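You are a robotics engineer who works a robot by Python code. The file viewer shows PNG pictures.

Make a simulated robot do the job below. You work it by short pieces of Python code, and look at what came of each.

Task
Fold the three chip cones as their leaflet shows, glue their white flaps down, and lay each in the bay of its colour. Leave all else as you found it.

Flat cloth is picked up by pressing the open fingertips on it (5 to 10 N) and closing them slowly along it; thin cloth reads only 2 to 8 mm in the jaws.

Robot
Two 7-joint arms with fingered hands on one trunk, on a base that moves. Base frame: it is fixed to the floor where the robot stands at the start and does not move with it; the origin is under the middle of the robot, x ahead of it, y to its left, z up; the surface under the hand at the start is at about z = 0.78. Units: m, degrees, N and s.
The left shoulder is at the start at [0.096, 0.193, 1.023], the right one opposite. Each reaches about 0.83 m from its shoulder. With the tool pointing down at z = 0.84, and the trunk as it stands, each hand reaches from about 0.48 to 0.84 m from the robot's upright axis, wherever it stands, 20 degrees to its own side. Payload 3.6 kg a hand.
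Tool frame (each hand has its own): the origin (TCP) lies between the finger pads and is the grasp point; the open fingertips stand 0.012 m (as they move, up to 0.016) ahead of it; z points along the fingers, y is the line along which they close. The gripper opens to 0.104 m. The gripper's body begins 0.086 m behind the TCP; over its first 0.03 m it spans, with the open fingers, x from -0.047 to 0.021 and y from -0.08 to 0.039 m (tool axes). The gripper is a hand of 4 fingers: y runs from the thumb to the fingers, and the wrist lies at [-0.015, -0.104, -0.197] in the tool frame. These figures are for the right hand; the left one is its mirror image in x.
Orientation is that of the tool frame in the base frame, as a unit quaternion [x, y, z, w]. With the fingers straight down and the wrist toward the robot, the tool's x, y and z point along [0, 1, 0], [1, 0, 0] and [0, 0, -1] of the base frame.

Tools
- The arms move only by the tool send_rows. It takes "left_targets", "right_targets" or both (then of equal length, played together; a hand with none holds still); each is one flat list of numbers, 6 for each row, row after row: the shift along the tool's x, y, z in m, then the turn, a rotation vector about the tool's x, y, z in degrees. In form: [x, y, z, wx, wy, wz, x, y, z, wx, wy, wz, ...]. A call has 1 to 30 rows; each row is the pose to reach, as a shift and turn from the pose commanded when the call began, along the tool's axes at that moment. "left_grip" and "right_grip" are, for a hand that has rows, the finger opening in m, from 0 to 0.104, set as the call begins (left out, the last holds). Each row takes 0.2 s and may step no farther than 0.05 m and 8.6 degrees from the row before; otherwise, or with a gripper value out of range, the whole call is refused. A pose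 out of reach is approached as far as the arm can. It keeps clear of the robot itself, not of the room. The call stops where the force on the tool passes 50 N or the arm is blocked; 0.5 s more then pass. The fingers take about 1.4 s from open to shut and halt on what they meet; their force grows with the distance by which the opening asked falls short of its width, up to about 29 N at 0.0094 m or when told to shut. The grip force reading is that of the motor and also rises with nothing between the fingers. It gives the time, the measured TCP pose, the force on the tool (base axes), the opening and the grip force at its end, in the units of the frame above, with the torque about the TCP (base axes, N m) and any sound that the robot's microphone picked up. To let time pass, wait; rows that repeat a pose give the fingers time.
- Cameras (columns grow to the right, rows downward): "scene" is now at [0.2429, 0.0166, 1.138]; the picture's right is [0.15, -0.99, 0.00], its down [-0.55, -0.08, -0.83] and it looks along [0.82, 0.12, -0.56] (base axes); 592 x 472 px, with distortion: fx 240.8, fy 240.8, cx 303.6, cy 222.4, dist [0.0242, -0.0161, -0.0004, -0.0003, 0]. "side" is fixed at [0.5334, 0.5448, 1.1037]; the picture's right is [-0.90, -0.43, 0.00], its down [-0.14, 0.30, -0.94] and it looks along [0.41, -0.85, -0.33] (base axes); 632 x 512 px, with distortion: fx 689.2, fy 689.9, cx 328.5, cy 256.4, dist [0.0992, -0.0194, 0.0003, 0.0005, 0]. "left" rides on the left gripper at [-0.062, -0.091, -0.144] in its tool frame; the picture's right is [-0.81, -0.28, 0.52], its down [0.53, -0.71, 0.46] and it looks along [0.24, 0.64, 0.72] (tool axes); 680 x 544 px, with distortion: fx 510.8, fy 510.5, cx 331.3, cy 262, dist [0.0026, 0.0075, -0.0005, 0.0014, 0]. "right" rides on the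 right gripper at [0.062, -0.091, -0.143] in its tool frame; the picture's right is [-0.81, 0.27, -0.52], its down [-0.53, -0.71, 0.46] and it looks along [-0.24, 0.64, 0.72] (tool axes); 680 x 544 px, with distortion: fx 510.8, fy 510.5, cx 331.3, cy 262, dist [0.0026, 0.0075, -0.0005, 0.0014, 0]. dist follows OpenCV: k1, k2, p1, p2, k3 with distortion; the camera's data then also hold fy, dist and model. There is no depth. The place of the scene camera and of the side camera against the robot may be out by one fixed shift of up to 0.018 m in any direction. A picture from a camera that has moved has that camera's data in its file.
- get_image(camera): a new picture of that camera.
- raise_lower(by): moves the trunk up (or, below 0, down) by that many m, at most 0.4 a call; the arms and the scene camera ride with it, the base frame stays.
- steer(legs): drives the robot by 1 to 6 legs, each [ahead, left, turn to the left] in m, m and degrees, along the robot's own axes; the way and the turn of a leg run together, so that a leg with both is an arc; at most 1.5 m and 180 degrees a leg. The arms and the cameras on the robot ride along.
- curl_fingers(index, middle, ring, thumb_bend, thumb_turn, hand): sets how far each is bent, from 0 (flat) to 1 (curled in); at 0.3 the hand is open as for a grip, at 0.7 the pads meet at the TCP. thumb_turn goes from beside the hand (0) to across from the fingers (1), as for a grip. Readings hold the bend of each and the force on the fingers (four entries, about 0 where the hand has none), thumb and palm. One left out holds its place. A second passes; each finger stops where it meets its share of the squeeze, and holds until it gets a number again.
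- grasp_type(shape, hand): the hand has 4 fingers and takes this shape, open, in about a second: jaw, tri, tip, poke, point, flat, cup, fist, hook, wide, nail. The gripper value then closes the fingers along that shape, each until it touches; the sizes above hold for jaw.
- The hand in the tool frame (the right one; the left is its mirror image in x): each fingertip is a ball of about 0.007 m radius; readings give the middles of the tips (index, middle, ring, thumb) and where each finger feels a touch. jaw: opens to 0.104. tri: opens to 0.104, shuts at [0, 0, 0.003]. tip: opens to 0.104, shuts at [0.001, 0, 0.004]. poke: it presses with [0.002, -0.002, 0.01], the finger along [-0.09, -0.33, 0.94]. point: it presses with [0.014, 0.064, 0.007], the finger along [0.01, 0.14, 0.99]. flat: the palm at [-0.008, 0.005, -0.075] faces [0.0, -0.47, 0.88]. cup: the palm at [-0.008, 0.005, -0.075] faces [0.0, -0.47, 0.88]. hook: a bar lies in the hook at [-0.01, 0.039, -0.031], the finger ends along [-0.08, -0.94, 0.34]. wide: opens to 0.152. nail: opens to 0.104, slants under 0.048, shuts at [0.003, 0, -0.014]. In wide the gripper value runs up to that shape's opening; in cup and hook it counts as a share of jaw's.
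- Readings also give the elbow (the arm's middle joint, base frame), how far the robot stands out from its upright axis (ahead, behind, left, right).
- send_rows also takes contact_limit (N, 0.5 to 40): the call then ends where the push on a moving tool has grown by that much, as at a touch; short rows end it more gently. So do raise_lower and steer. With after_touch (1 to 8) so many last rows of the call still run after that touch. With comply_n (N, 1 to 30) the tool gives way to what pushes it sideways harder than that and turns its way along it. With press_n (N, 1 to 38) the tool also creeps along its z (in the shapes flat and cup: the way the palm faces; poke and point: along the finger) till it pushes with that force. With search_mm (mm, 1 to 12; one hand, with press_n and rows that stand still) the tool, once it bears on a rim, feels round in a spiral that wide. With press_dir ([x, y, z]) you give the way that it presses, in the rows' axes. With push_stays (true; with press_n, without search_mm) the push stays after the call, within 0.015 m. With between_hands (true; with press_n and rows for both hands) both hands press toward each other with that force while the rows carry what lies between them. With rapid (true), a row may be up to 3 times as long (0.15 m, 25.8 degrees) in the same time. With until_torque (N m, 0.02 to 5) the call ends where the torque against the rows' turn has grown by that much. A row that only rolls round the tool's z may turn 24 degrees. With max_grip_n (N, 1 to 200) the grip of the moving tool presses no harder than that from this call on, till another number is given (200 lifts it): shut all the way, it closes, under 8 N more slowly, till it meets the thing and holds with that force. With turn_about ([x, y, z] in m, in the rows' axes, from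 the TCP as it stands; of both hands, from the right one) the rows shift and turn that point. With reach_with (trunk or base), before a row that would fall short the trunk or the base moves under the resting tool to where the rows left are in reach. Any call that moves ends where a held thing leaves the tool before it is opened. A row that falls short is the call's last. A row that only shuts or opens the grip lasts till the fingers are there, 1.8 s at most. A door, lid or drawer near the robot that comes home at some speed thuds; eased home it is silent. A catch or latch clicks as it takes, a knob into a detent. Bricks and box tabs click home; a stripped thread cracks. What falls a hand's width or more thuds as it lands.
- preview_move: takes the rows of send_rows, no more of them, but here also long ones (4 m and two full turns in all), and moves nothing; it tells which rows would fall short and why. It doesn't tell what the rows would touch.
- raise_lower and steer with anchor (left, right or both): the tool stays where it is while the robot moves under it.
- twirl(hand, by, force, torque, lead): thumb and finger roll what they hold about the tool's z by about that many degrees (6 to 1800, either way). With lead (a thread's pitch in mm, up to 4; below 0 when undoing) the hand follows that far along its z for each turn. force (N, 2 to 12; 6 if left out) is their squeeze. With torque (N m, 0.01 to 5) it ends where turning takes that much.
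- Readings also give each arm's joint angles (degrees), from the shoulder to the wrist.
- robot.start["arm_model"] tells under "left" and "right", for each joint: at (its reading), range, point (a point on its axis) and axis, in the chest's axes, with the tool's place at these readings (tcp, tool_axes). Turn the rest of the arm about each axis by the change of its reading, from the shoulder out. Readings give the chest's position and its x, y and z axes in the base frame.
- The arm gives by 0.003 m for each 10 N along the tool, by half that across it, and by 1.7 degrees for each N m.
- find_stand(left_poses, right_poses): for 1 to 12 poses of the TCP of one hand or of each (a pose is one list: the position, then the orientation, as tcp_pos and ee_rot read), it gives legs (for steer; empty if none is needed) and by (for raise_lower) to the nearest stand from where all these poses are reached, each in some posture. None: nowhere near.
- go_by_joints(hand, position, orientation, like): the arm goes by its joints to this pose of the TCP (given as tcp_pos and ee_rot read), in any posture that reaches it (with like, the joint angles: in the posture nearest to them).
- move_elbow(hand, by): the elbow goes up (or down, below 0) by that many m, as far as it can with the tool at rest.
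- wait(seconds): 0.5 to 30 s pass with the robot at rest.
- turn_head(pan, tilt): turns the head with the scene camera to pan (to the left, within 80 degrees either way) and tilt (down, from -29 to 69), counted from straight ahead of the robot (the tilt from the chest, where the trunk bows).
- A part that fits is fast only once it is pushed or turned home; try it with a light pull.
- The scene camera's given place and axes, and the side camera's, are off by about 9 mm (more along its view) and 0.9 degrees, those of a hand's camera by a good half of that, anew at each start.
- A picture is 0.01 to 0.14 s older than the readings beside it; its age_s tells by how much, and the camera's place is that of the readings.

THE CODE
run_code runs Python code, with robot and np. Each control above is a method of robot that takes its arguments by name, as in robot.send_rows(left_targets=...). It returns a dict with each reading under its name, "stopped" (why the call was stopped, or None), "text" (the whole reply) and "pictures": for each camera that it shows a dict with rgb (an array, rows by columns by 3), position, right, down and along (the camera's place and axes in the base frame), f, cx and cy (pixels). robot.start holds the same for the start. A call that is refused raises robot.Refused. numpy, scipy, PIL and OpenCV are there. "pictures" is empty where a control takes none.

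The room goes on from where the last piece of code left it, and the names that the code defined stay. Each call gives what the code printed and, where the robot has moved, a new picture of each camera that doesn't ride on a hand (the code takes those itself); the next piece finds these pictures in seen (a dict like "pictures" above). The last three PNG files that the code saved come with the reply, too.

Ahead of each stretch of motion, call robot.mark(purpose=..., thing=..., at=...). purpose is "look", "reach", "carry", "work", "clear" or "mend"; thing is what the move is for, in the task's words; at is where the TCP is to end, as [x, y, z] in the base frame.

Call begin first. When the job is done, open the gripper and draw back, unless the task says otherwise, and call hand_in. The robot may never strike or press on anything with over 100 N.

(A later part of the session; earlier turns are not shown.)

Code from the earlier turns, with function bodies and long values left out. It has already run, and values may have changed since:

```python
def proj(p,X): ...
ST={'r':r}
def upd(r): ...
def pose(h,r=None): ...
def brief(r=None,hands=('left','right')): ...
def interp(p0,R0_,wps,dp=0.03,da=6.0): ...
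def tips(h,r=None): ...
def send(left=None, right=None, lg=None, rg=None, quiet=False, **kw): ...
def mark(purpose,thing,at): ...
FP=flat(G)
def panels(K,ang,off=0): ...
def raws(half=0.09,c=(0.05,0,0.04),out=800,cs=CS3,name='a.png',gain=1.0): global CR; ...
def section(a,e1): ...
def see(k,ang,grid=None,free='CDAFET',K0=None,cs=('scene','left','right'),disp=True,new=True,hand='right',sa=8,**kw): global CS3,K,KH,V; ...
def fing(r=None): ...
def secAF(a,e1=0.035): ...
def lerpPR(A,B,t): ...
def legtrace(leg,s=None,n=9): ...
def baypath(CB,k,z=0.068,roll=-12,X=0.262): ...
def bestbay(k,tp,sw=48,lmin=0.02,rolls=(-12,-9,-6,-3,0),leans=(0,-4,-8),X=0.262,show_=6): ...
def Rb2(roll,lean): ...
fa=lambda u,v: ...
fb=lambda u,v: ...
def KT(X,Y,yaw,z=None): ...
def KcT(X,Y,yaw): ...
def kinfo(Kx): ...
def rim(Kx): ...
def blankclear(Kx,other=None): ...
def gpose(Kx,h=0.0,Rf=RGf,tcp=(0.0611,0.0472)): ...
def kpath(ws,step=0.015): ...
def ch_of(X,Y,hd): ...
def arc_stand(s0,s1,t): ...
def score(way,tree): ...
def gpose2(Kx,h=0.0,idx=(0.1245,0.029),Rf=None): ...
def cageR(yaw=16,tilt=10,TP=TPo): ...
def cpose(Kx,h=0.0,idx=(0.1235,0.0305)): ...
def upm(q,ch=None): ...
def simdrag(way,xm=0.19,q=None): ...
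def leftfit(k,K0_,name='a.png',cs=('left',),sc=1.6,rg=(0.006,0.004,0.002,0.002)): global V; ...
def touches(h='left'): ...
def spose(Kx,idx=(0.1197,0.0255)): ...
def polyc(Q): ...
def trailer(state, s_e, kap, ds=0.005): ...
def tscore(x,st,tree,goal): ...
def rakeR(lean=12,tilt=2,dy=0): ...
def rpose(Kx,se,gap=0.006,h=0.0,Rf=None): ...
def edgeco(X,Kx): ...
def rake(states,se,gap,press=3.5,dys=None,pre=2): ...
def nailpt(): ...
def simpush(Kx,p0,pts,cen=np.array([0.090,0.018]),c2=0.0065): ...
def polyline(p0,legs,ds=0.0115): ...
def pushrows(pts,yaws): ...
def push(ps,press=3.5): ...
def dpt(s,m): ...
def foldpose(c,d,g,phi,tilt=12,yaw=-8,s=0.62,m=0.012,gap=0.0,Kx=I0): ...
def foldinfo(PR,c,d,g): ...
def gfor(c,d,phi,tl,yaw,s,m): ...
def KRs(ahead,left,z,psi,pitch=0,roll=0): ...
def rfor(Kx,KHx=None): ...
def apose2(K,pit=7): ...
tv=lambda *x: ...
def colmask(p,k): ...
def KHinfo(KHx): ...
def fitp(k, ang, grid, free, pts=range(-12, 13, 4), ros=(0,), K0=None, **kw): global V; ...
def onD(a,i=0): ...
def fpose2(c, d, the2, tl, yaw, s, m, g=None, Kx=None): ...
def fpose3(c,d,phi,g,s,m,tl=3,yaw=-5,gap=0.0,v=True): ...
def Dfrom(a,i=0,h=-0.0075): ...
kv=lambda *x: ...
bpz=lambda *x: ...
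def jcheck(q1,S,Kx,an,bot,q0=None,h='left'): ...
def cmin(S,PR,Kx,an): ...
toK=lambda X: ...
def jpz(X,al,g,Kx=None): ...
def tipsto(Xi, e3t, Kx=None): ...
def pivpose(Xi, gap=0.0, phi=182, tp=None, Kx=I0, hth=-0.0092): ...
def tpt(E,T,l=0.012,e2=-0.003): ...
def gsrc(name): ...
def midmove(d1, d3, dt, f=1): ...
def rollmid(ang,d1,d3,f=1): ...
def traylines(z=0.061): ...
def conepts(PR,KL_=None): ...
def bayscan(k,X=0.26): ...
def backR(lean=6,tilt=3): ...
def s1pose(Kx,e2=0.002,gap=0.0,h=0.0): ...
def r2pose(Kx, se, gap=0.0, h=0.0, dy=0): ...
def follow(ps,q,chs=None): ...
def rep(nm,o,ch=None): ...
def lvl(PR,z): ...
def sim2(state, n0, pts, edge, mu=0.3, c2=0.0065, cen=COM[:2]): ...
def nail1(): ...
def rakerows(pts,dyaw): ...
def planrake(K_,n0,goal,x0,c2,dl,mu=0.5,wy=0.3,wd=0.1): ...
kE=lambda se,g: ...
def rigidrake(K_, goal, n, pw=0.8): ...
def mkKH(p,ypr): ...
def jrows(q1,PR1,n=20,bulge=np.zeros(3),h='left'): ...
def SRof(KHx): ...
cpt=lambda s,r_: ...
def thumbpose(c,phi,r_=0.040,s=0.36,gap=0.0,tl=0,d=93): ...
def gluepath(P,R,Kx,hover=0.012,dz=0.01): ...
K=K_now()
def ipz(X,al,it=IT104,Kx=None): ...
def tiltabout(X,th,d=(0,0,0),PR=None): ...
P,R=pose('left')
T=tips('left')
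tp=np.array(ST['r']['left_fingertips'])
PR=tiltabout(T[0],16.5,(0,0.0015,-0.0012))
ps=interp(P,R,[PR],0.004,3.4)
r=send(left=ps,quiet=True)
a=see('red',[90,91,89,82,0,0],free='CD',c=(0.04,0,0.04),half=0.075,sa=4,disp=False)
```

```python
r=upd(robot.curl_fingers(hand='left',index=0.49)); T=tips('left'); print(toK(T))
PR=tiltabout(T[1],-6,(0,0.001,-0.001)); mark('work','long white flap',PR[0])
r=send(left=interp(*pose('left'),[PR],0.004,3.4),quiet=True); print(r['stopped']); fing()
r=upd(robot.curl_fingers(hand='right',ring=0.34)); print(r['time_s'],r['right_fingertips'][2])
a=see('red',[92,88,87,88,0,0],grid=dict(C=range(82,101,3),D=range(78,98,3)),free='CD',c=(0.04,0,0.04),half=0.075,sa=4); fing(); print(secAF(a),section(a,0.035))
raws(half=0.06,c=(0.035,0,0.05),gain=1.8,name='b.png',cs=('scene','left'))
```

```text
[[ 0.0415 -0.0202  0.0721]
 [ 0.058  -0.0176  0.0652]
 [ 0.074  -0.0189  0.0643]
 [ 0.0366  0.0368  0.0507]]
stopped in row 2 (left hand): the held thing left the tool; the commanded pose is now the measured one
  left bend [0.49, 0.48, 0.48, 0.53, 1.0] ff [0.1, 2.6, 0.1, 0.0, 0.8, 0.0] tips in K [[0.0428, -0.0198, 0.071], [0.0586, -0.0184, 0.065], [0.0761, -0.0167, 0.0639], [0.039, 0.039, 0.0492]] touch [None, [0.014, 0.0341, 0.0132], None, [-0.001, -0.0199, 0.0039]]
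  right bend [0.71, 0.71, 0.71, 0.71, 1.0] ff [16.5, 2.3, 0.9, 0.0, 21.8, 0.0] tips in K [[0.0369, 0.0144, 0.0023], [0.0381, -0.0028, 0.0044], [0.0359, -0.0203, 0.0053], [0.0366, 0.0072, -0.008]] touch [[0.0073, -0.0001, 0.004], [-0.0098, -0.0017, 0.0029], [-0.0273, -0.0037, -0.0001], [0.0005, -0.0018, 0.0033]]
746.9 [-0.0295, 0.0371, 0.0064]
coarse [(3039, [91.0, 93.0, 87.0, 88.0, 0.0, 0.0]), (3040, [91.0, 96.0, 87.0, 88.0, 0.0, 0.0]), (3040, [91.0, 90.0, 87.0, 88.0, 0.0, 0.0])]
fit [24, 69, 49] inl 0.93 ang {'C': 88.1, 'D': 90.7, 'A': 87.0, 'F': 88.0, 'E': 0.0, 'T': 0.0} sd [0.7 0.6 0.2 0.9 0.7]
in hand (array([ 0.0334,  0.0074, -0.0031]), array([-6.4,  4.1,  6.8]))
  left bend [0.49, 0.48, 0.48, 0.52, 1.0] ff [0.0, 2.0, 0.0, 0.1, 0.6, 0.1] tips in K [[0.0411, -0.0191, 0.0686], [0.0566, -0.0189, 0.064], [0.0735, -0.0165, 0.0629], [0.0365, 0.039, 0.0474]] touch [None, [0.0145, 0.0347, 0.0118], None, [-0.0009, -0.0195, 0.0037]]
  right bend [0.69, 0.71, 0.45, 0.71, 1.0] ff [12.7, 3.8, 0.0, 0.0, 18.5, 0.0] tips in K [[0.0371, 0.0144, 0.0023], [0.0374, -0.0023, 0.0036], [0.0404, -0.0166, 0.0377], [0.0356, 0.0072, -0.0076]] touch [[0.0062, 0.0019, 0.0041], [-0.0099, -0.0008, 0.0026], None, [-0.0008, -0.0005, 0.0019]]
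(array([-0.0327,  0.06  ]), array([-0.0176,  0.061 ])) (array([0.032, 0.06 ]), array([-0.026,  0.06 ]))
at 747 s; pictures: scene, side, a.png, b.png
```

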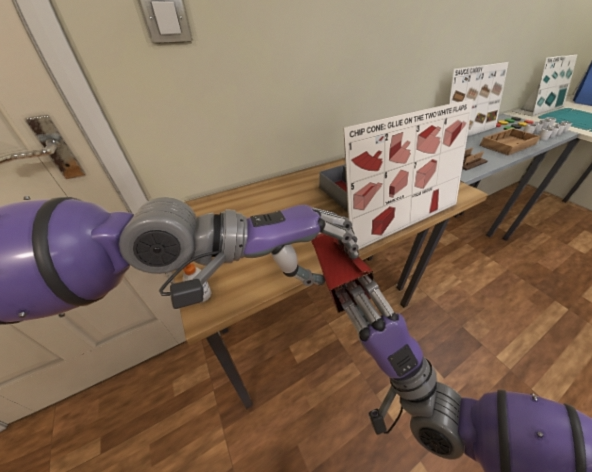

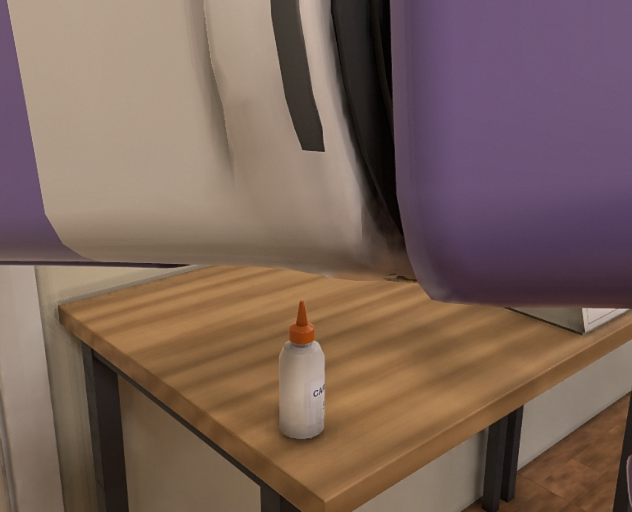

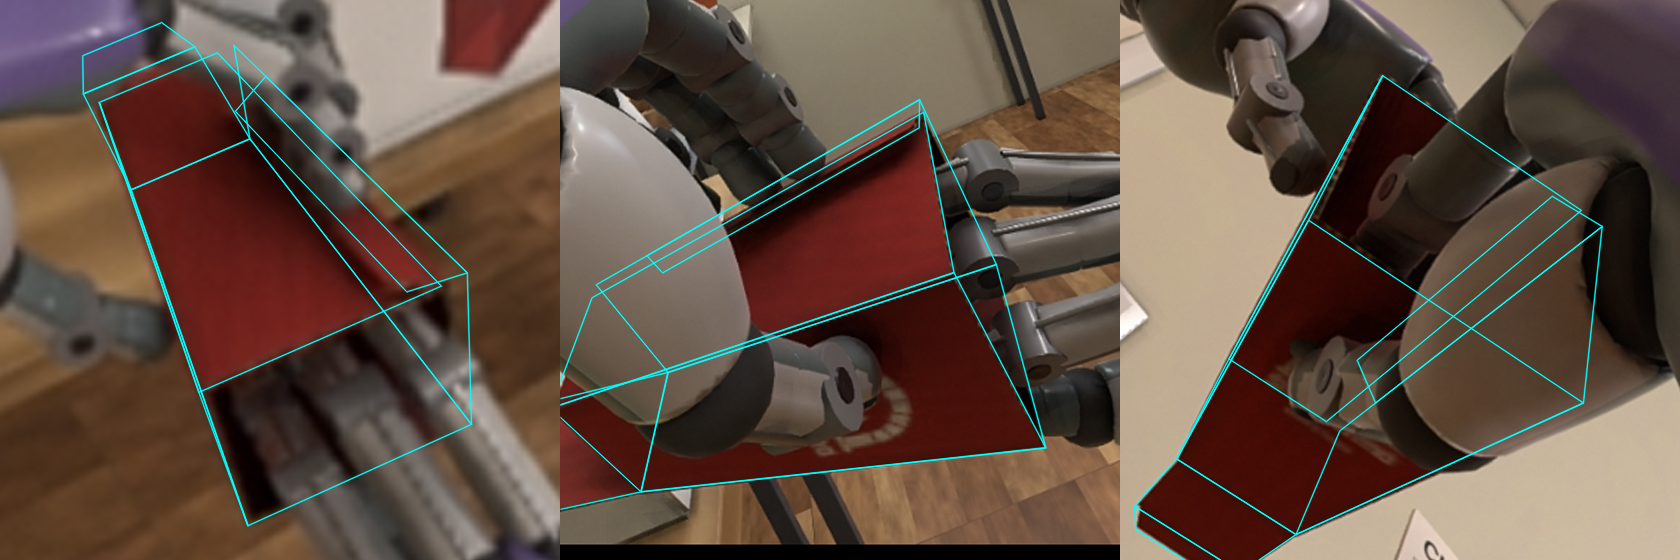

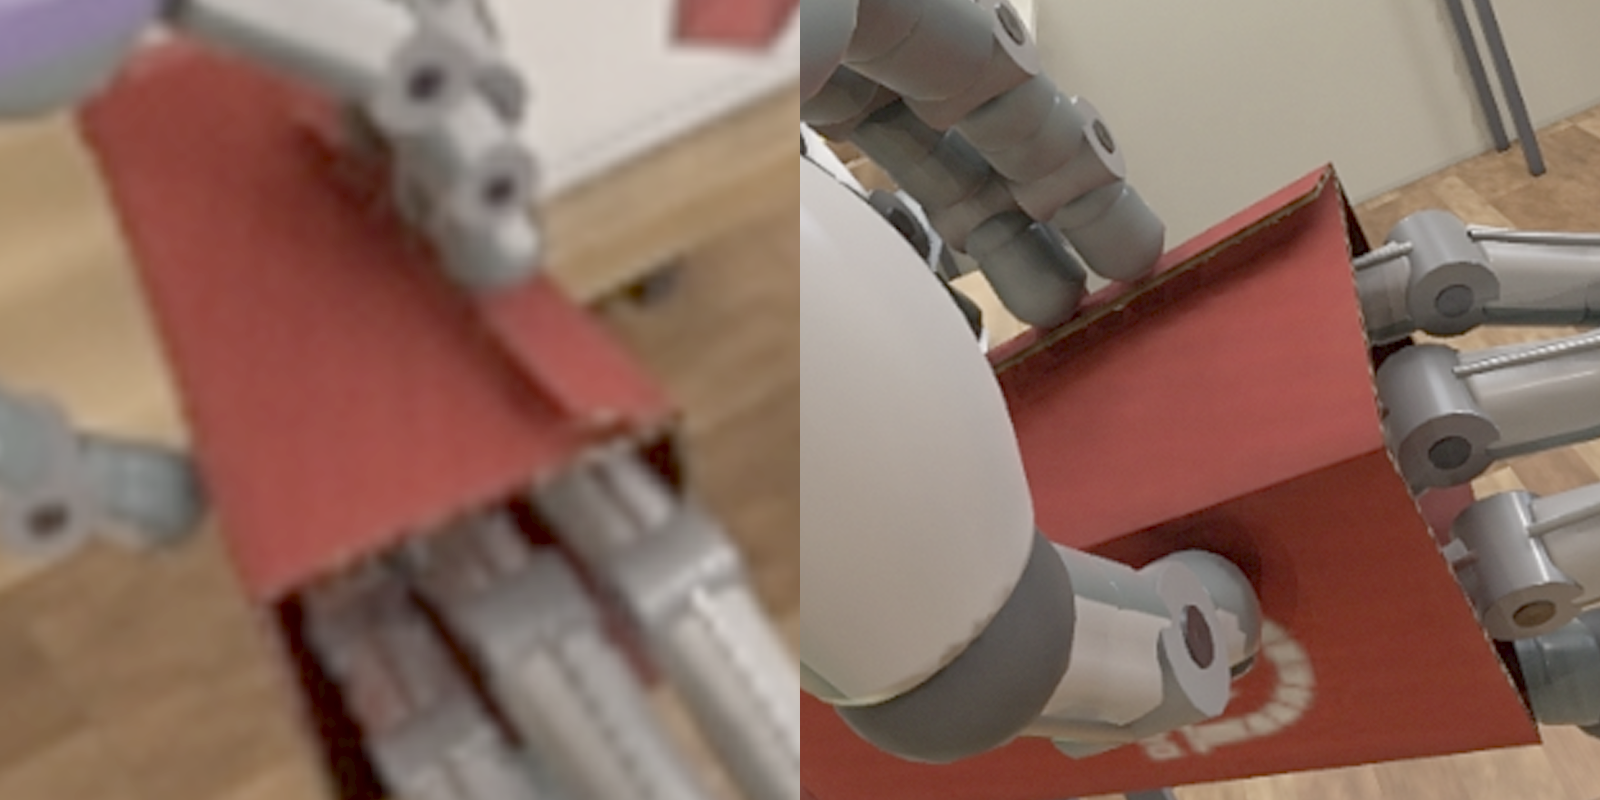

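```python
r=upd(robot.wait(seconds=1.5)); print(r['time_s'],r['right_fingertips'][2])
a=see('red',[89,89,90,88,0,0],free='CD',c=(0.04,0,0.04),half=0.075,sa=4,disp=False); fing(); print(secAF(a),section(a,0.035))
raws(half=0.06,c=(0.035,0,0.05),gain=1.8,name='b.png',cs=('scene','left'))
```

```text
748.5 [-0.0294, 0.0412, 0.0057]
fit [27, 70, 42] inl 0.91 ang {'C': 87.1, 'D': 89.9, 'A': 90.0, 'F': 88.0, 'E': 0.0, 'T': 0.0} sd [0.6 0.5 0.2 0.7 0.7]
in hand (array([ 0.0336,  0.0066, -0.0025]), array([-6.5,  3.7,  8.2]))
  left bend [0.49, 0.48, 0.48, 0.52, 1.0] ff [0.0, 1.9, 0.0, 0.0, 0.7, 0.0] tips in K [[0.0418, -0.0181, 0.0698], [0.0573, -0.0179, 0.065], [0.0741, -0.0155, 0.0638], [0.0368, 0.0395, 0.0471]] touch [None, [0.0132, 0.0351, 0.0117], None, [-0.0008, -0.0201, 0.0041]]
  right bend [0.7, 0.71, 0.43, 0.71, 1.0] ff [13.1, 3.7, 0.0, 0.1, 18.9, 0.0] tips in K [[0.0366, 0.0134, 0.0019], [0.0377, -0.0029, 0.0044], [0.0399, -0.0157, 0.0428], [0.0358, 0.0063, -0.0071]] touch [[0.0057, 0.0018, 0.0039], [-0.0098, -0.0004, 0.0024], None, [-0.0001, 0.0005, 0.0014]]
(array([-0.0295,  0.06  ]), array([-0.0144,  0.0602])) (array([0.033, 0.06 ]), array([-0.025,  0.062]))
at 748 s; pictures: scene, side, b.png
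```

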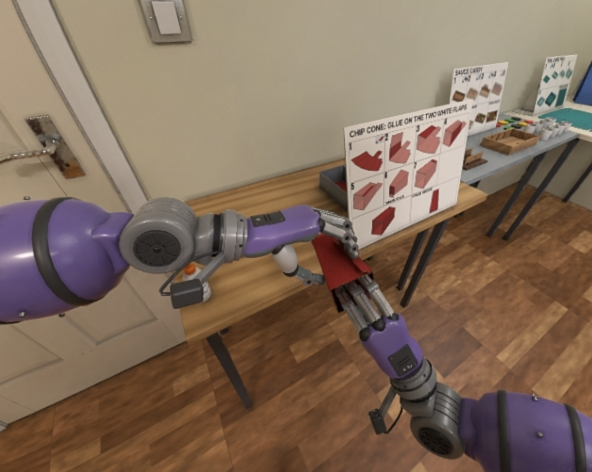

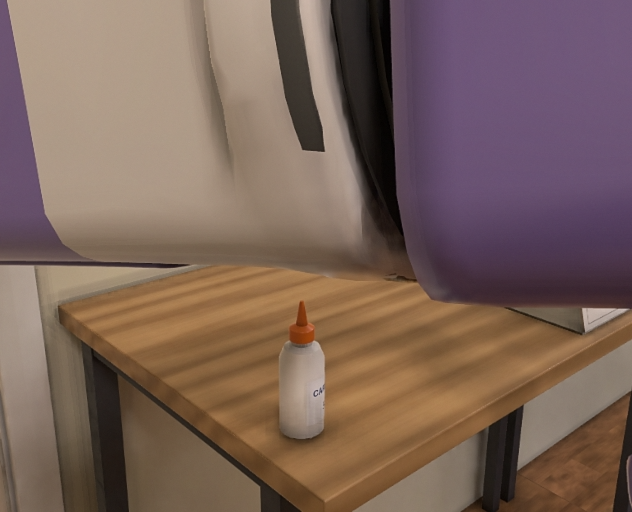

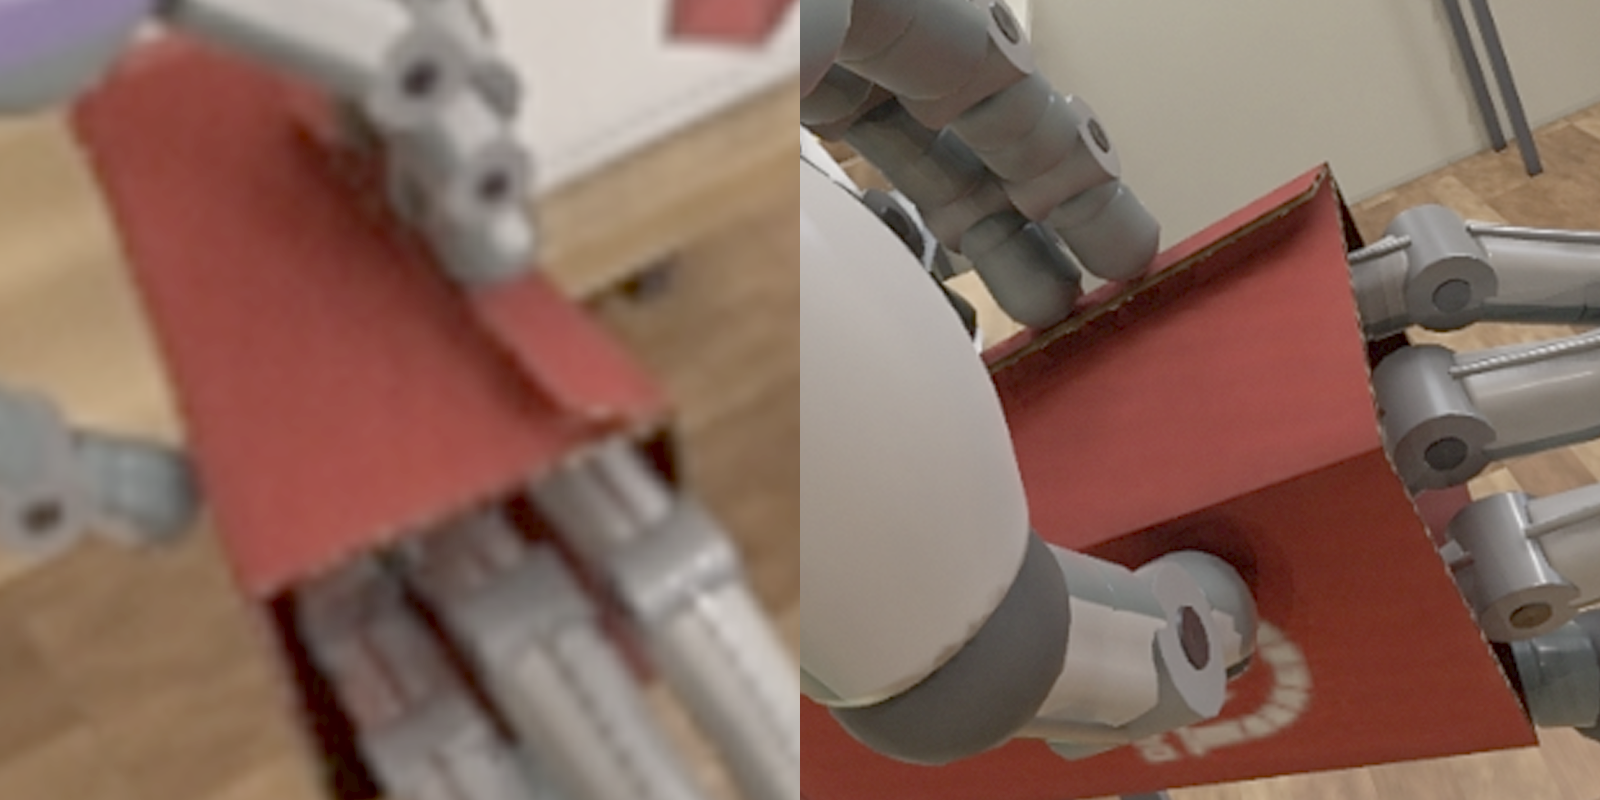

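```python
r=upd(robot.wait(seconds=2)); print(r['time_s'],r['right_fingertips'][2])
a=see('red',[88,90,91,80,0,0],free='CD',c=(0.04,0,0.04),half=0.075,sa=4,disp=False); fing(); print(secAF(a),section(a,0.035))
raws(half=0.06,c=(0.035,0,0.05),gain=1.8,name='b.png',cs=('scene','left'))
```

```text
750.5 [-0.0294, 0.0412, 0.0057]
fit [28, 71, 36] inl 0.9 ang {'C': 87.1, 'D': 90.1, 'A': 91.0, 'F': 80.0, 'E': 0.0, 'T': 0.0} sd [0.5 0.5 0.2 0.7 0.7]
in hand (array([ 0.0337,  0.0066, -0.0027]), array([-6.4,  3.7,  8.2]))
  left bend [0.49, 0.48, 0.48, 0.52, 1.0] ff [0.0, 2.2, 0.1, 0.0, 0.7, 0.0] tips in K [[0.0418, -0.0181, 0.0697], [0.0573, -0.018, 0.0649], [0.0741, -0.0156, 0.0637], [0.0369, 0.0395, 0.0471]] touch [None, [0.0128, 0.0357, 0.012], None, [-0.0013, -0.0202, 0.0039]]
  right bend [0.7, 0.71, 0.43, 0.71, 1.0] ff [13.0, 3.7, 0.1, 0.0, 18.9, 0.0] tips in K [[0.0367, 0.0134, 0.0017], [0.0377, -0.0029, 0.0042], [0.0399, -0.0158, 0.0426], [0.0358, 0.0063, -0.0073]] touch [[0.0066, 0.002, 0.004], [-0.01, -0.0003, 0.0029], None, [0.0001, -0.0004, 0.0024]]
(array([-0.0285,  0.06  ]), array([-0.0136,  0.0621])) (array([0.033, 0.06 ]), array([-0.025,  0.062]))
at 750 s; pictures: scene, side, b.png
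```

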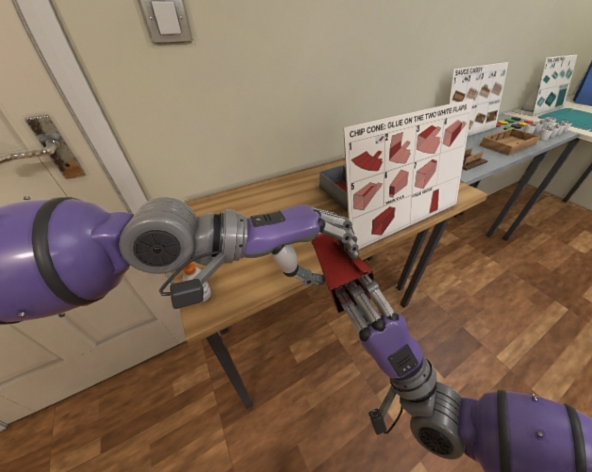

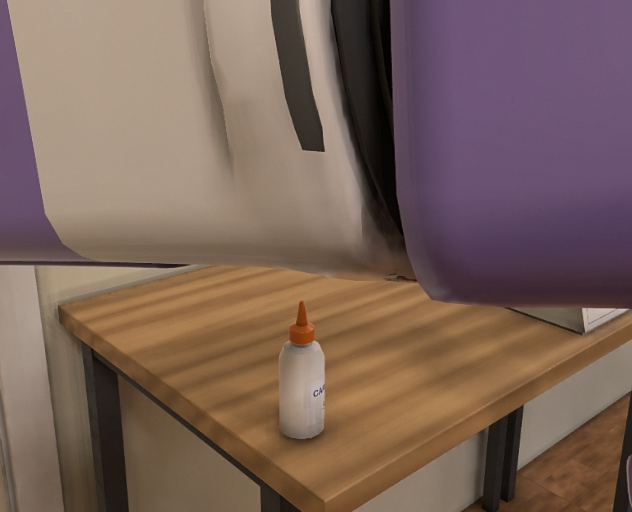

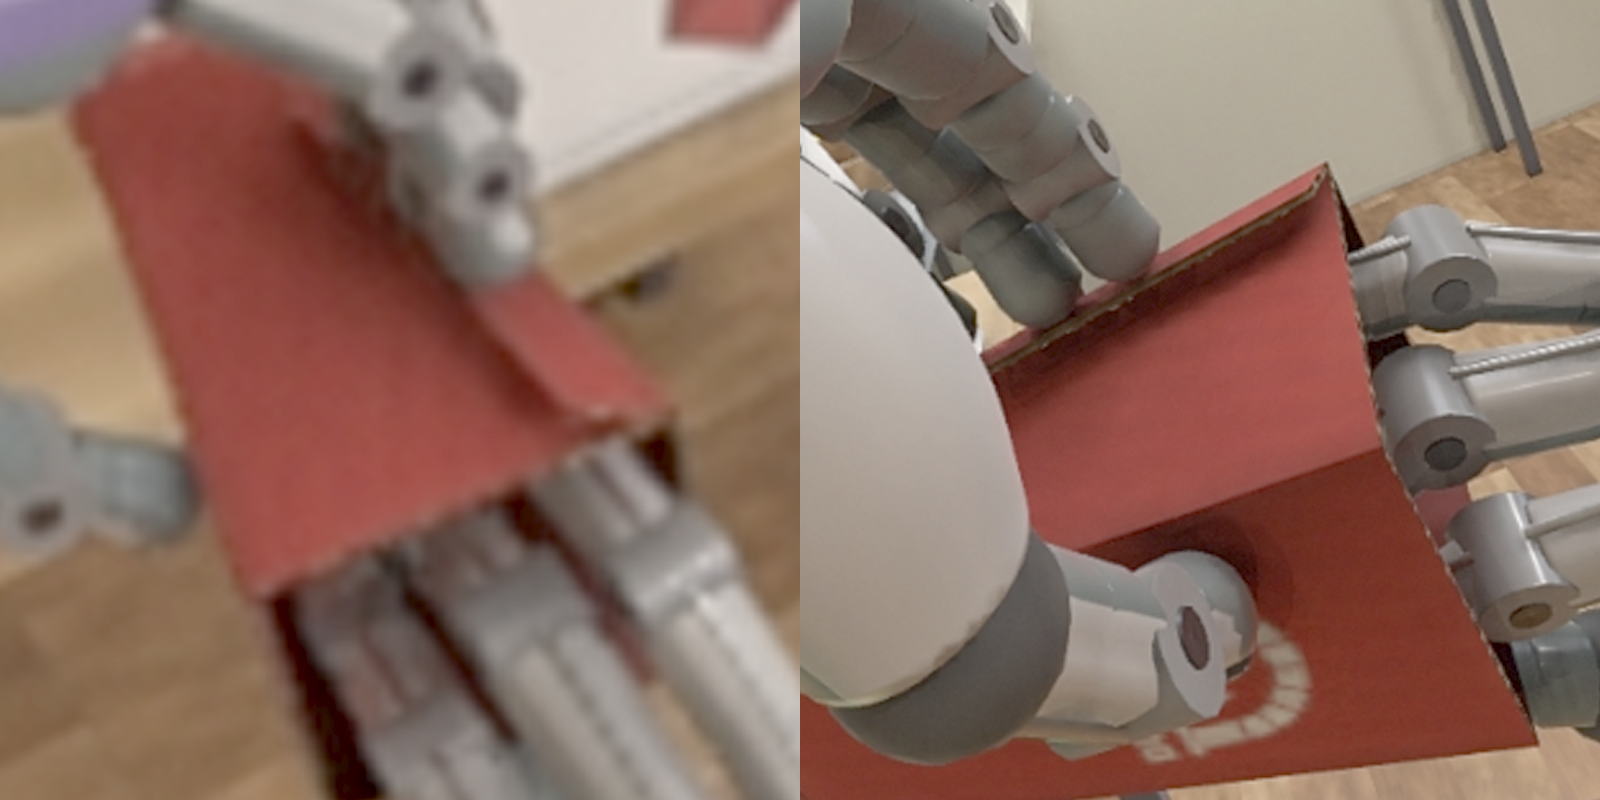

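```python
r=upd(robot.curl_fingers(hand='right',ring=0.33)); print(r['time_s'],r['right_fingertips'][2]); brief(hands=('right',))
a=see('red',[88,90,91,85,0,0],free='CD',c=(0.04,0,0.04),half=0.075,sa=4,disp=False); fing(); print(secAF(a),section(a,0.035))
raws(half=0.06,c=(0.035,0,0.05),gain=1.8,name='b.png',cs=('scene','left'))
```

```text
751.4 [-0.0269, 0.0529, 0.0001]
t 751.4 stopped: None
  right p [0.5093, -0.0216, 0.9002] q [0.49, 0.465, 0.282, 0.681] F [-2.6, -0.3, -4.3] open 0.0002 gf 20.3 ff [13.6, 5.4, 5.2, 0.0, 17.6, 0.1] J [69.4, 47.0, -91.2, 101.7, 59.4, 69.1, -45.6] elb [0.0727, -0.0199, 0.9451]
fit [29, 73, 49] inl 0.93 ang {'C': 89.0, 'D': 87.5, 'A': 91.0, 'F': 85.0, 'E': 0.0, 'T': 0.0} sd [0.6 0.5 0.2 0.7 0.7]
in hand (array([ 0.0343,  0.008 , -0.0036]), array([-7.6,  6. ,  5.1]))
  left bend [0.49, 0.48, 0.48, 0.52, 1.0] ff [0.4, 4.1, 0.0, 0.0, 1.1, 0.1] tips in K [[0.0418, -0.022, 0.0694], [0.0575, -0.0213, 0.0653], [0.0743, -0.0185, 0.0648], [0.0363, 0.0364, 0.0491]] touch [[-0.0054, 0.0313, 0.009], [0.014, 0.036, 0.0119], None, [-0.0014, -0.0209, 0.0042]]
  right bend [0.69, 0.7, 0.35, 0.73, 1.0] ff [13.6, 5.4, 5.2, 0.0, 17.6, 0.1] tips in K [[0.0373, 0.0152, 0.0029], [0.0387, -0.0013, 0.0031], [0.0324, -0.0139, 0.0515], [0.0376, 0.0082, -0.0069]] touch [[0.0057, 0.0029, 0.0037], [-0.0112, 0.0009, 0.0025], [-0.0306, 0.0594, 0.0004], [0.0003, 0.0011, 0.0018]]
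(array([-0.0285,  0.06  ]), array([-0.0134,  0.0607])) (array([0.031, 0.06 ]), array([-0.027,  0.062]))
at 752 s; pictures: scene, side, b.png
```

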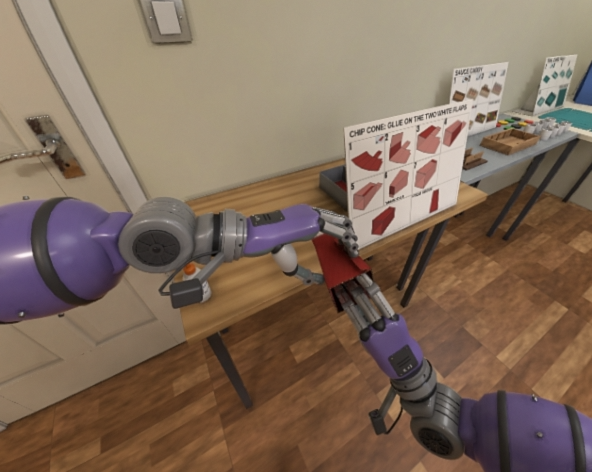

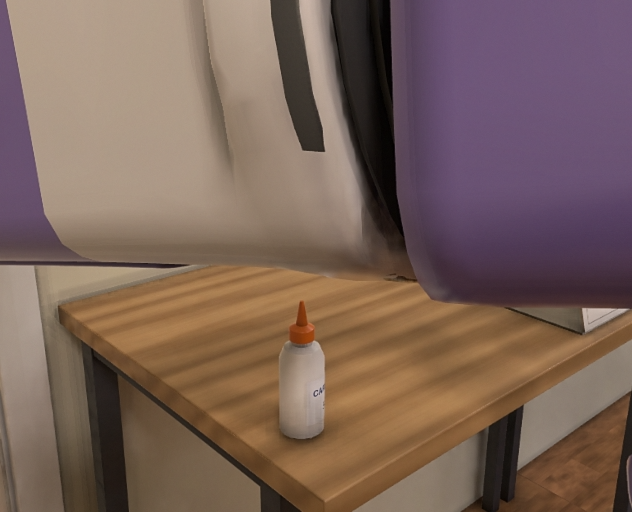

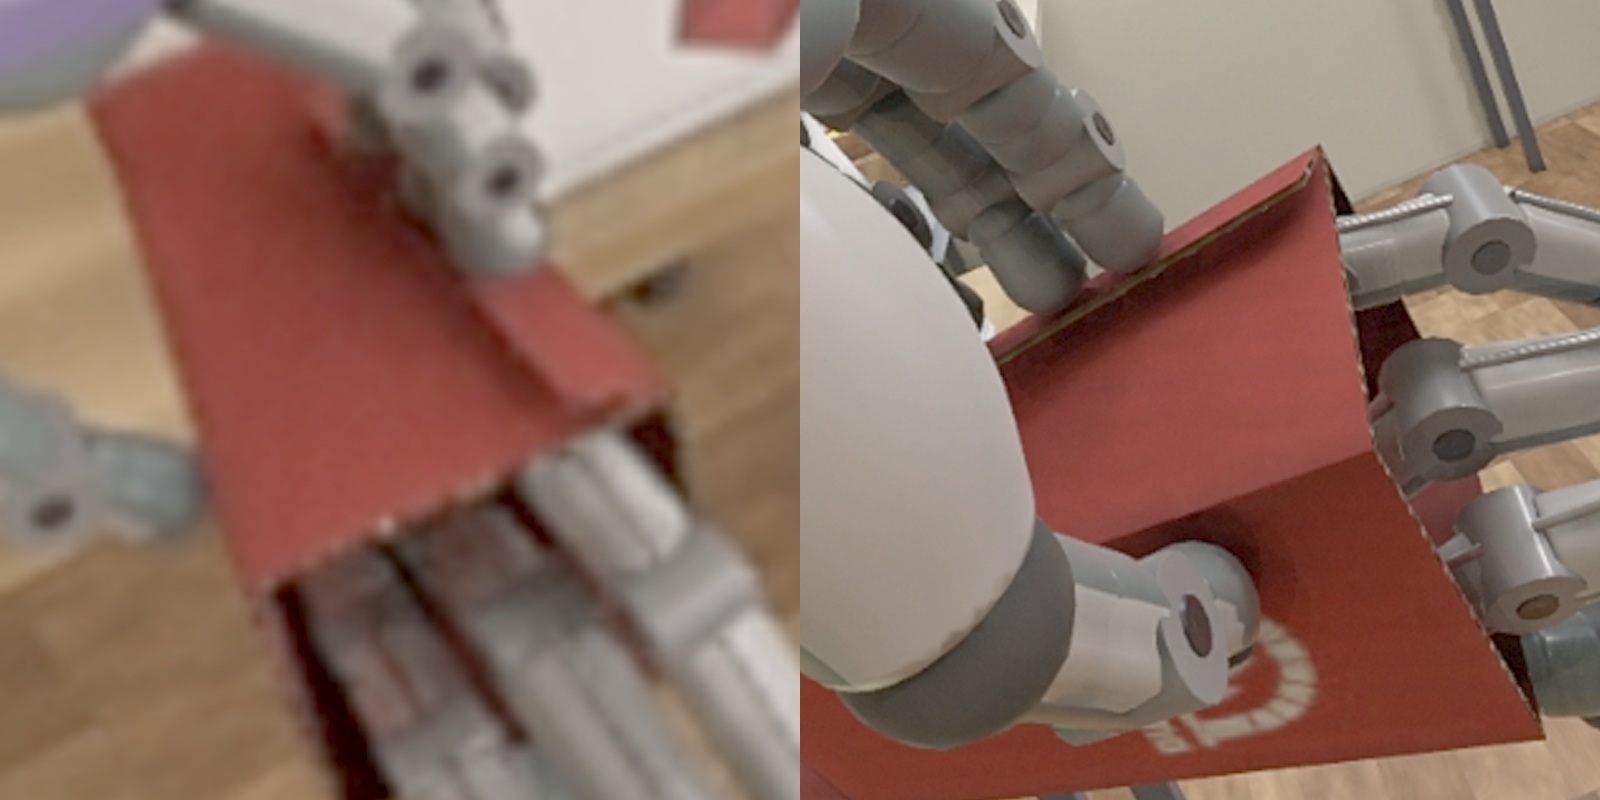

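```python
r=upd(robot.curl_fingers(hand='left',index=0.512)); T=tips('left'); print(toK(T),r['left_finger forces'])
PR=tiltabout(T[1],-4,(0,0.0,-0.0012)); mark('work','long white flap',PR[0])
r=send(left=interp(*pose('left'),[PR],0.004,2.1)+[PR],quiet=True); print(r['time_s'],r['stopped'])
a=see('red',[89,89,90,88,0,0],free='CD',c=(0.04,0,0.04),half=0.075,sa=4,disp=False); fing(); print(secAF(a),section(a,0.035))
raws(half=0.06,c=(0.035,0,0.05),gain=1.8,name='b.png',cs=('scene','left'))
```

```text
[[ 0.0396 -0.0177  0.07  ]
 [ 0.0585 -0.0192  0.0651]
 [ 0.0736 -0.0191  0.066 ]
 [ 0.0363  0.038   0.05  ]] [1.8, 3.4, 0.0, 0.0, 1.8, 0.0]
753.5 None
fit [26, 65, 50] inl 0.92 ang {'C': 90.4, 'D': 87.8, 'A': 90.0, 'F': 88.0, 'E': 0.0, 'T': 0.0} sd [0.6 0.5 0.2 0.8 0.7]
in hand (array([ 0.0337,  0.0085, -0.0013]), array([-6. ,  7.8,  4.5]))
  left bend [0.5, 0.48, 0.48, 0.52, 1.0] ff [4.9, 0.0, 0.0, 0.1, 0.5, 0.1] tips in K [[0.0382, -0.0211, 0.0701], [0.0537, -0.022, 0.0685], [0.0707, -0.0198, 0.0689], [0.0365, 0.036, 0.0493]] touch [[-0.0088, 0.0337, 0.0116], None, None, [-0.0014, -0.0195, 0.0057]]
  right bend [0.69, 0.7, 0.35, 0.73, 1.0] ff [13.1, 3.7, 3.4, 0.0, 19.0, 0.0] tips in K [[0.0366, 0.0156, 0.0054], [0.0376, -0.001, 0.0054], [0.0299, -0.0157, 0.0541], [0.0371, 0.0087, -0.0045]] touch [[0.0062, 0.004, 0.0033], [-0.0104, 0.0012, 0.0028], [-0.0314, 0.0597, 0.0007], [-0.0003, 0.0, 0.0016]]
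(array([-0.0295,  0.06  ]), array([-0.0144,  0.0602])) (array([0.029, 0.06 ]), array([-0.028,  0.061]))
at 753 s; pictures: scene, side, b.png
```

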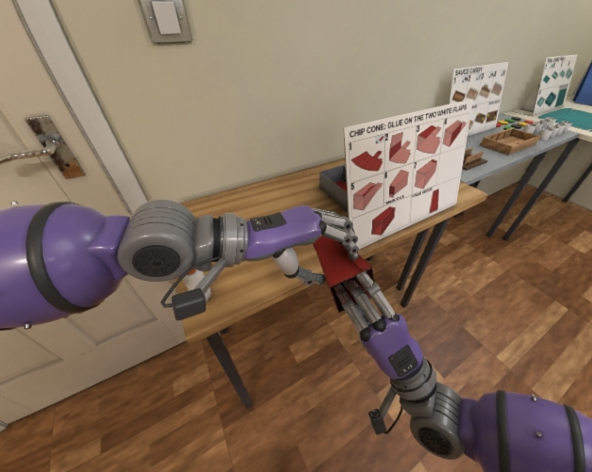

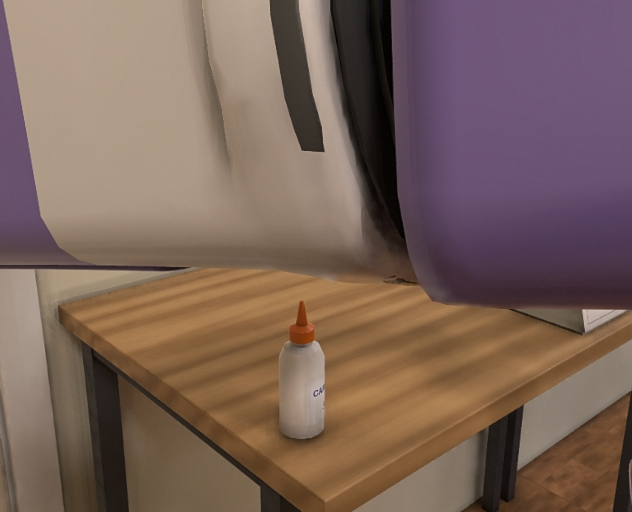

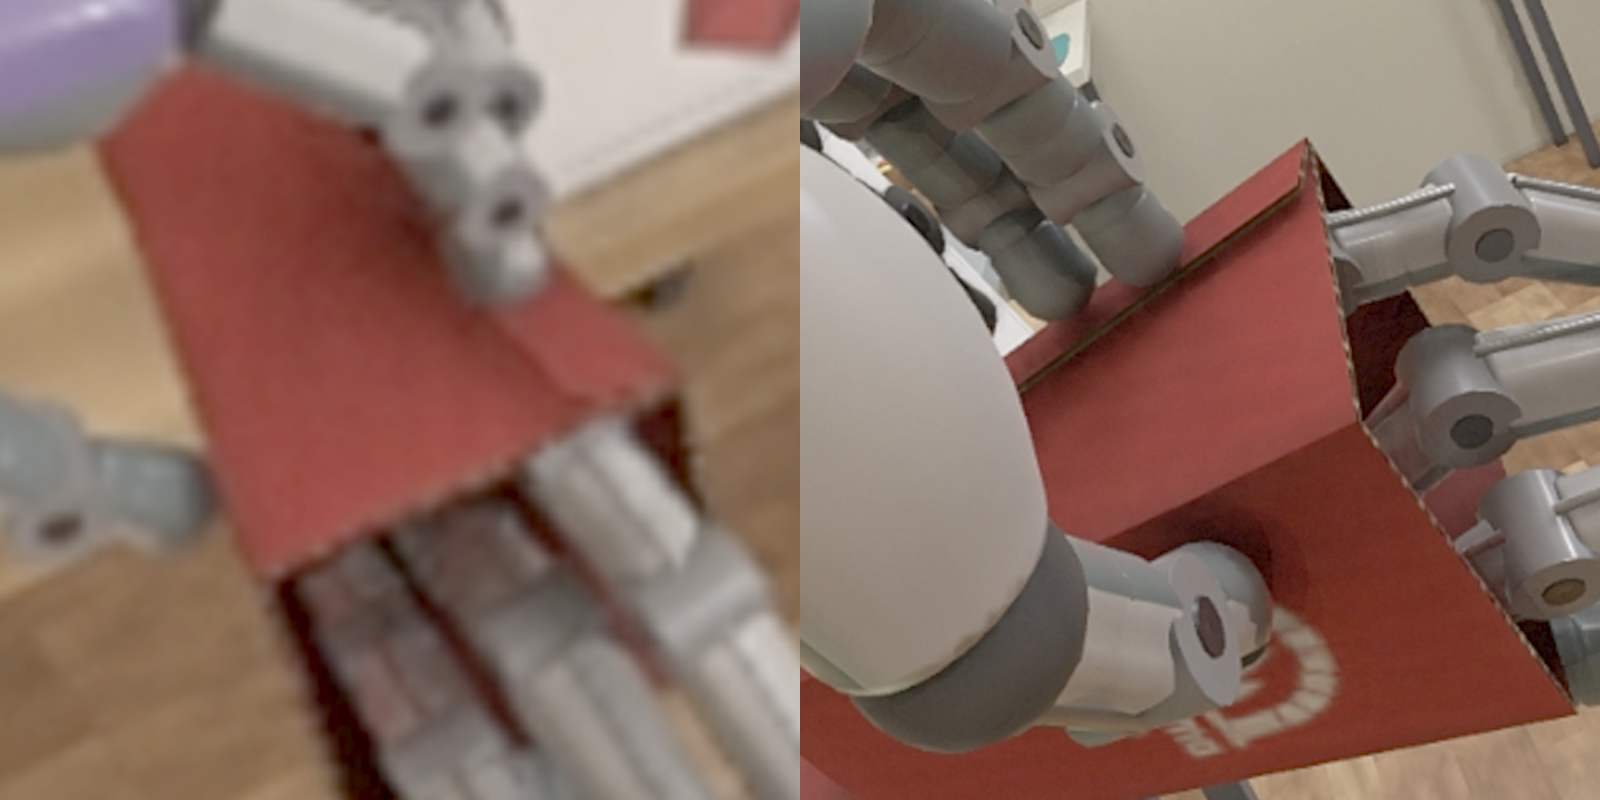

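```python
raws(half=0.022,c=(0.015,-0.02,0.062),gain=2.0,name='b.png',cs=('left','scene'))
```

```text
at 753 s; pictures: b.png
```

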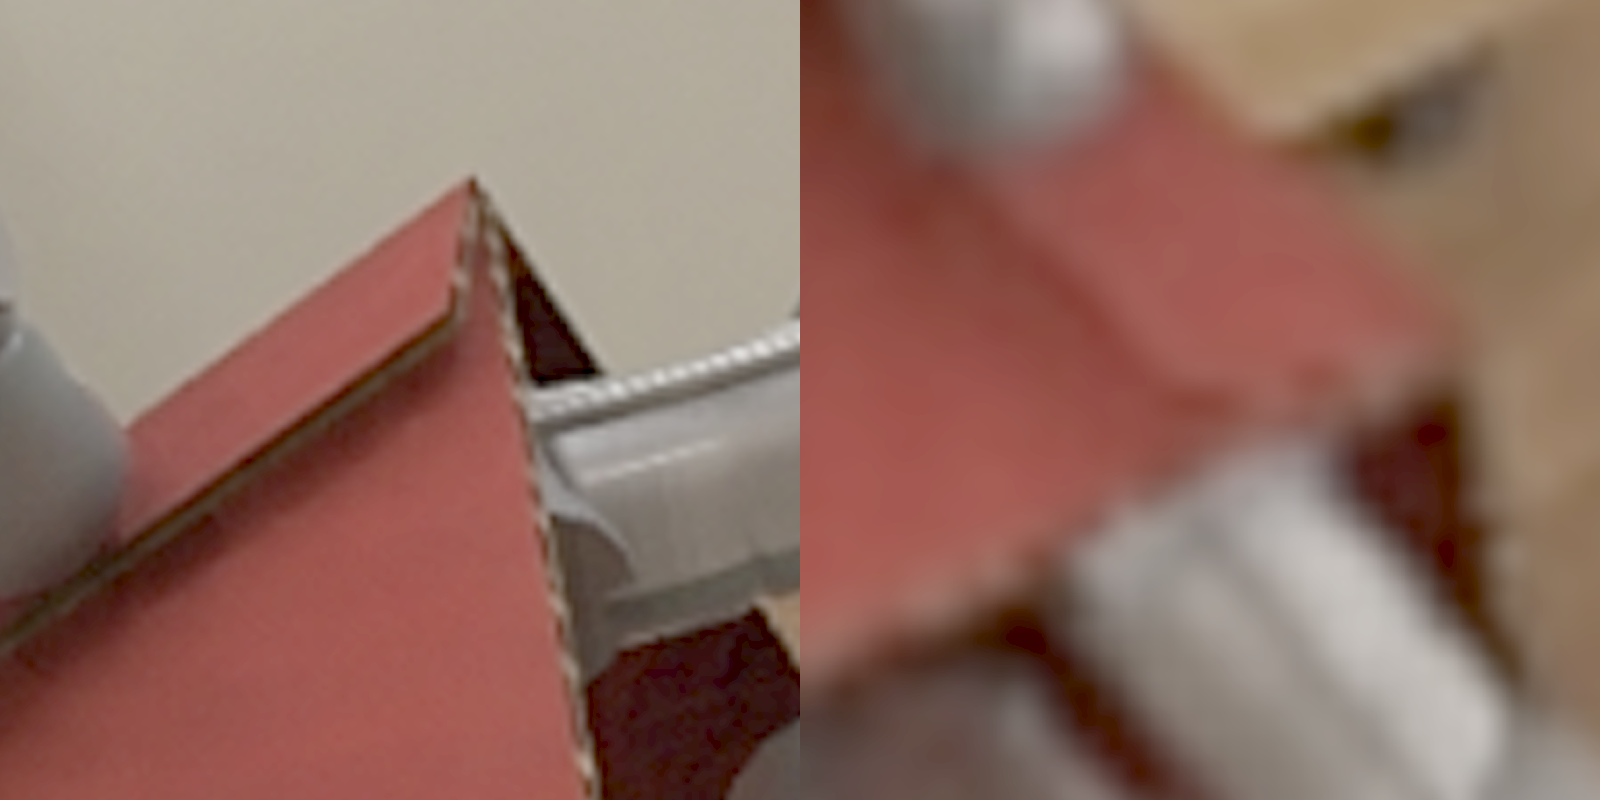

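```python
print(gsrc('cropat')[:900]); print(gsrc('raws')); print(gsrc('panels')[:1500])
```

```text
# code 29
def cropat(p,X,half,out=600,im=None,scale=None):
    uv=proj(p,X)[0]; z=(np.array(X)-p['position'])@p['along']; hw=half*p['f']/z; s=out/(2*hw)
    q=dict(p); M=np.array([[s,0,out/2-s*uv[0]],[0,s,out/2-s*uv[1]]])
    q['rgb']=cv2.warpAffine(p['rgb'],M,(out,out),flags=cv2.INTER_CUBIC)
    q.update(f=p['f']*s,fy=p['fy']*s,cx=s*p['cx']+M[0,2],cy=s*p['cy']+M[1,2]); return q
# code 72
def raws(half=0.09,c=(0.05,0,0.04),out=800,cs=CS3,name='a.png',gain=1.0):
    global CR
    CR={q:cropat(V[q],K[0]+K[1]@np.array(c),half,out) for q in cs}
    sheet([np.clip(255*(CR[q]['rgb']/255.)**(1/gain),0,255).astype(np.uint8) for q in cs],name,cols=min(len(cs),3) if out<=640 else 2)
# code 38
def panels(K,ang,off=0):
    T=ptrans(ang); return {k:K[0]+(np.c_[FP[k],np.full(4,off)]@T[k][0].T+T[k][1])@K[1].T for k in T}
at 753 s; pictures: none, as the robot has not moved
```

```python
p=CR['left']; im=np.clip(255*(p['rgb']/255.)**(1/2.0),0,255).astype(np.uint8).copy()
Q0=panels(K,[90.4,88,90,90,0,0]); print({k:proj(p,Q0[k]).round().tolist() for k in 'DF'})
for F_ in (75,80,85,90,95):
    Q=panels(K,[90.4,88,90,F_,0,0]); uv=proj(p,Q['F']); print(F_,uv.round().tolist())
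for off in (-0.00075,0.00075):
    print(off,proj(p,panels(K,[90.4,88,90,90,0,0],off)['F']).round().tolist())
print(FP['F'],FP['D'])
```

```text
{'D': [[624.0, 959.0], [-1126.0, 1779.0], [-957.0, 1233.0], [482.0, 178.0]], 'F': [[493.0, 336.0], [-651.0, 1152.0], [-728.0, 1054.0], [487.0, 171.0]]}
75 [[450.0, 284.0], [-698.0, 1110.0], [-728.0, 1054.0], [487.0, 171.0]]
80 [[464.0, 303.0], [-682.0, 1126.0], [-728.0, 1054.0], [487.0, 171.0]]
85 [[479.0, 320.0], [-667.0, 1139.0], [-728.0, 1054.0], [487.0, 171.0]]
90 [[493.0, 336.0], [-651.0, 1152.0], [-728.0, 1054.0], [487.0, 171.0]]
95 [[507.0, 351.0], [-635.0, 1163.0], [-728.0, 1054.0], [487.0, 171.0]]
-0.00075 [[485.0, 327.0], [-660.0, 1145.0], [-737.0, 1048.0], [479.0, 162.0]]
0.00075 [[501.0, 345.0], [-642.0, 1159.0], [-719.0, 1061.0], [494.0, 180.0]]
[[ 0.0213 -0.1115]
 [ 0.1012 -0.0855]
 [ 0.1045 -0.0687]
 [ 0.0138 -0.0981]] [[0.0138 0.0981]
 [0.123  0.0627]
 [0.139  0.0987]
 [0.0395 0.156 ]]
at 753 s; pictures: none, as the robot has not moved
```

```python
def fang():
    raws(half=0.022,c=(0.015,-0.02,0.062),gain=2.0,name='c.png',cs=('left','scene')); p=CR['left']
    for F_ in (80,85,90): uv=proj(p,panels(K,[a[0],a[1],180-a[0],F_,0,0])['F']); print(F_,(uv[0]-uv[3]).round(),uv[3].round())
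r=upd(robot.curl_fingers(hand='right',ring=0.30))
P,R=pose('left'); PR=(P+kv(0,0.0005,-0.0018),R); mark('work','long white flap',PR[0])
r=send(left=[lerpPR((P,R),PR,0.5),PR,PR],quiet=True); print(r['time_s'],r['stopped'],r['left_wrist_force'])
a=see('red',[90,89,90,88,0,0],free='CD',c=(0.04,0,0.04),half=0.075,sa=4,disp=False); fing(); print(secAF(a),section(a,0.035))
raws(half=0.06,c=(0.035,0,0.05),gain=1.8,name='b.png',cs=('scene','left')); fang()
```

```text
755.2 None [2.8, 2.3, 7.5]
fit [22, 69, 51] inl 0.94 ang {'C': 90.3, 'D': 87.8, 'A': 90.0, 'F': 88.0, 'E': 0.0, 'T': 0.0} sd [0.6 0.5 0.2 0.8 0.7]
in hand (array([ 0.0347,  0.0084, -0.0045]), array([-6.8,  8.3,  4.9]))
  left bend [0.48, 0.49, 0.48, 0.52, 1.0] ff [7.4, 0.1, 0.1, 0.1, 0.5, 0.0] tips in K [[0.0362, -0.0204, 0.0661], [0.0543, -0.0196, 0.0653], [0.0704, -0.0175, 0.0666], [0.0354, 0.0376, 0.046]] touch [[-0.0109, 0.0374, 0.0124], None, None, [-0.0015, -0.0204, 0.0051]]
  right bend [0.67, 0.7, 0.34, 0.74, 1.0] ff [12.5, 5.0, 9.1, 0.0, 16.2, 0.0] tips in K [[0.0373, 0.017, 0.0033], [0.0393, -0.0015, 0.0035], [0.0322, -0.0134, 0.0518], [0.0373, 0.0088, -0.0071]] touch [[0.0076, 0.0041, 0.0052], [-0.0108, 0.0013, 0.0031], [-0.0294, 0.059, 0.0059], [0.0002, 0.0022, 0.0023]]
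(array([-0.0295,  0.06  ]), array([-0.0144,  0.0602])) (array([0.029, 0.06 ]), array([-0.028,  0.061]))
80 [-29. 129.] [489. 169.]
85 [-14. 146.] [489. 169.]
90 [  0. 162.] [489. 169.]
at 755 s; pictures: scene, side, b.png, c.png
```

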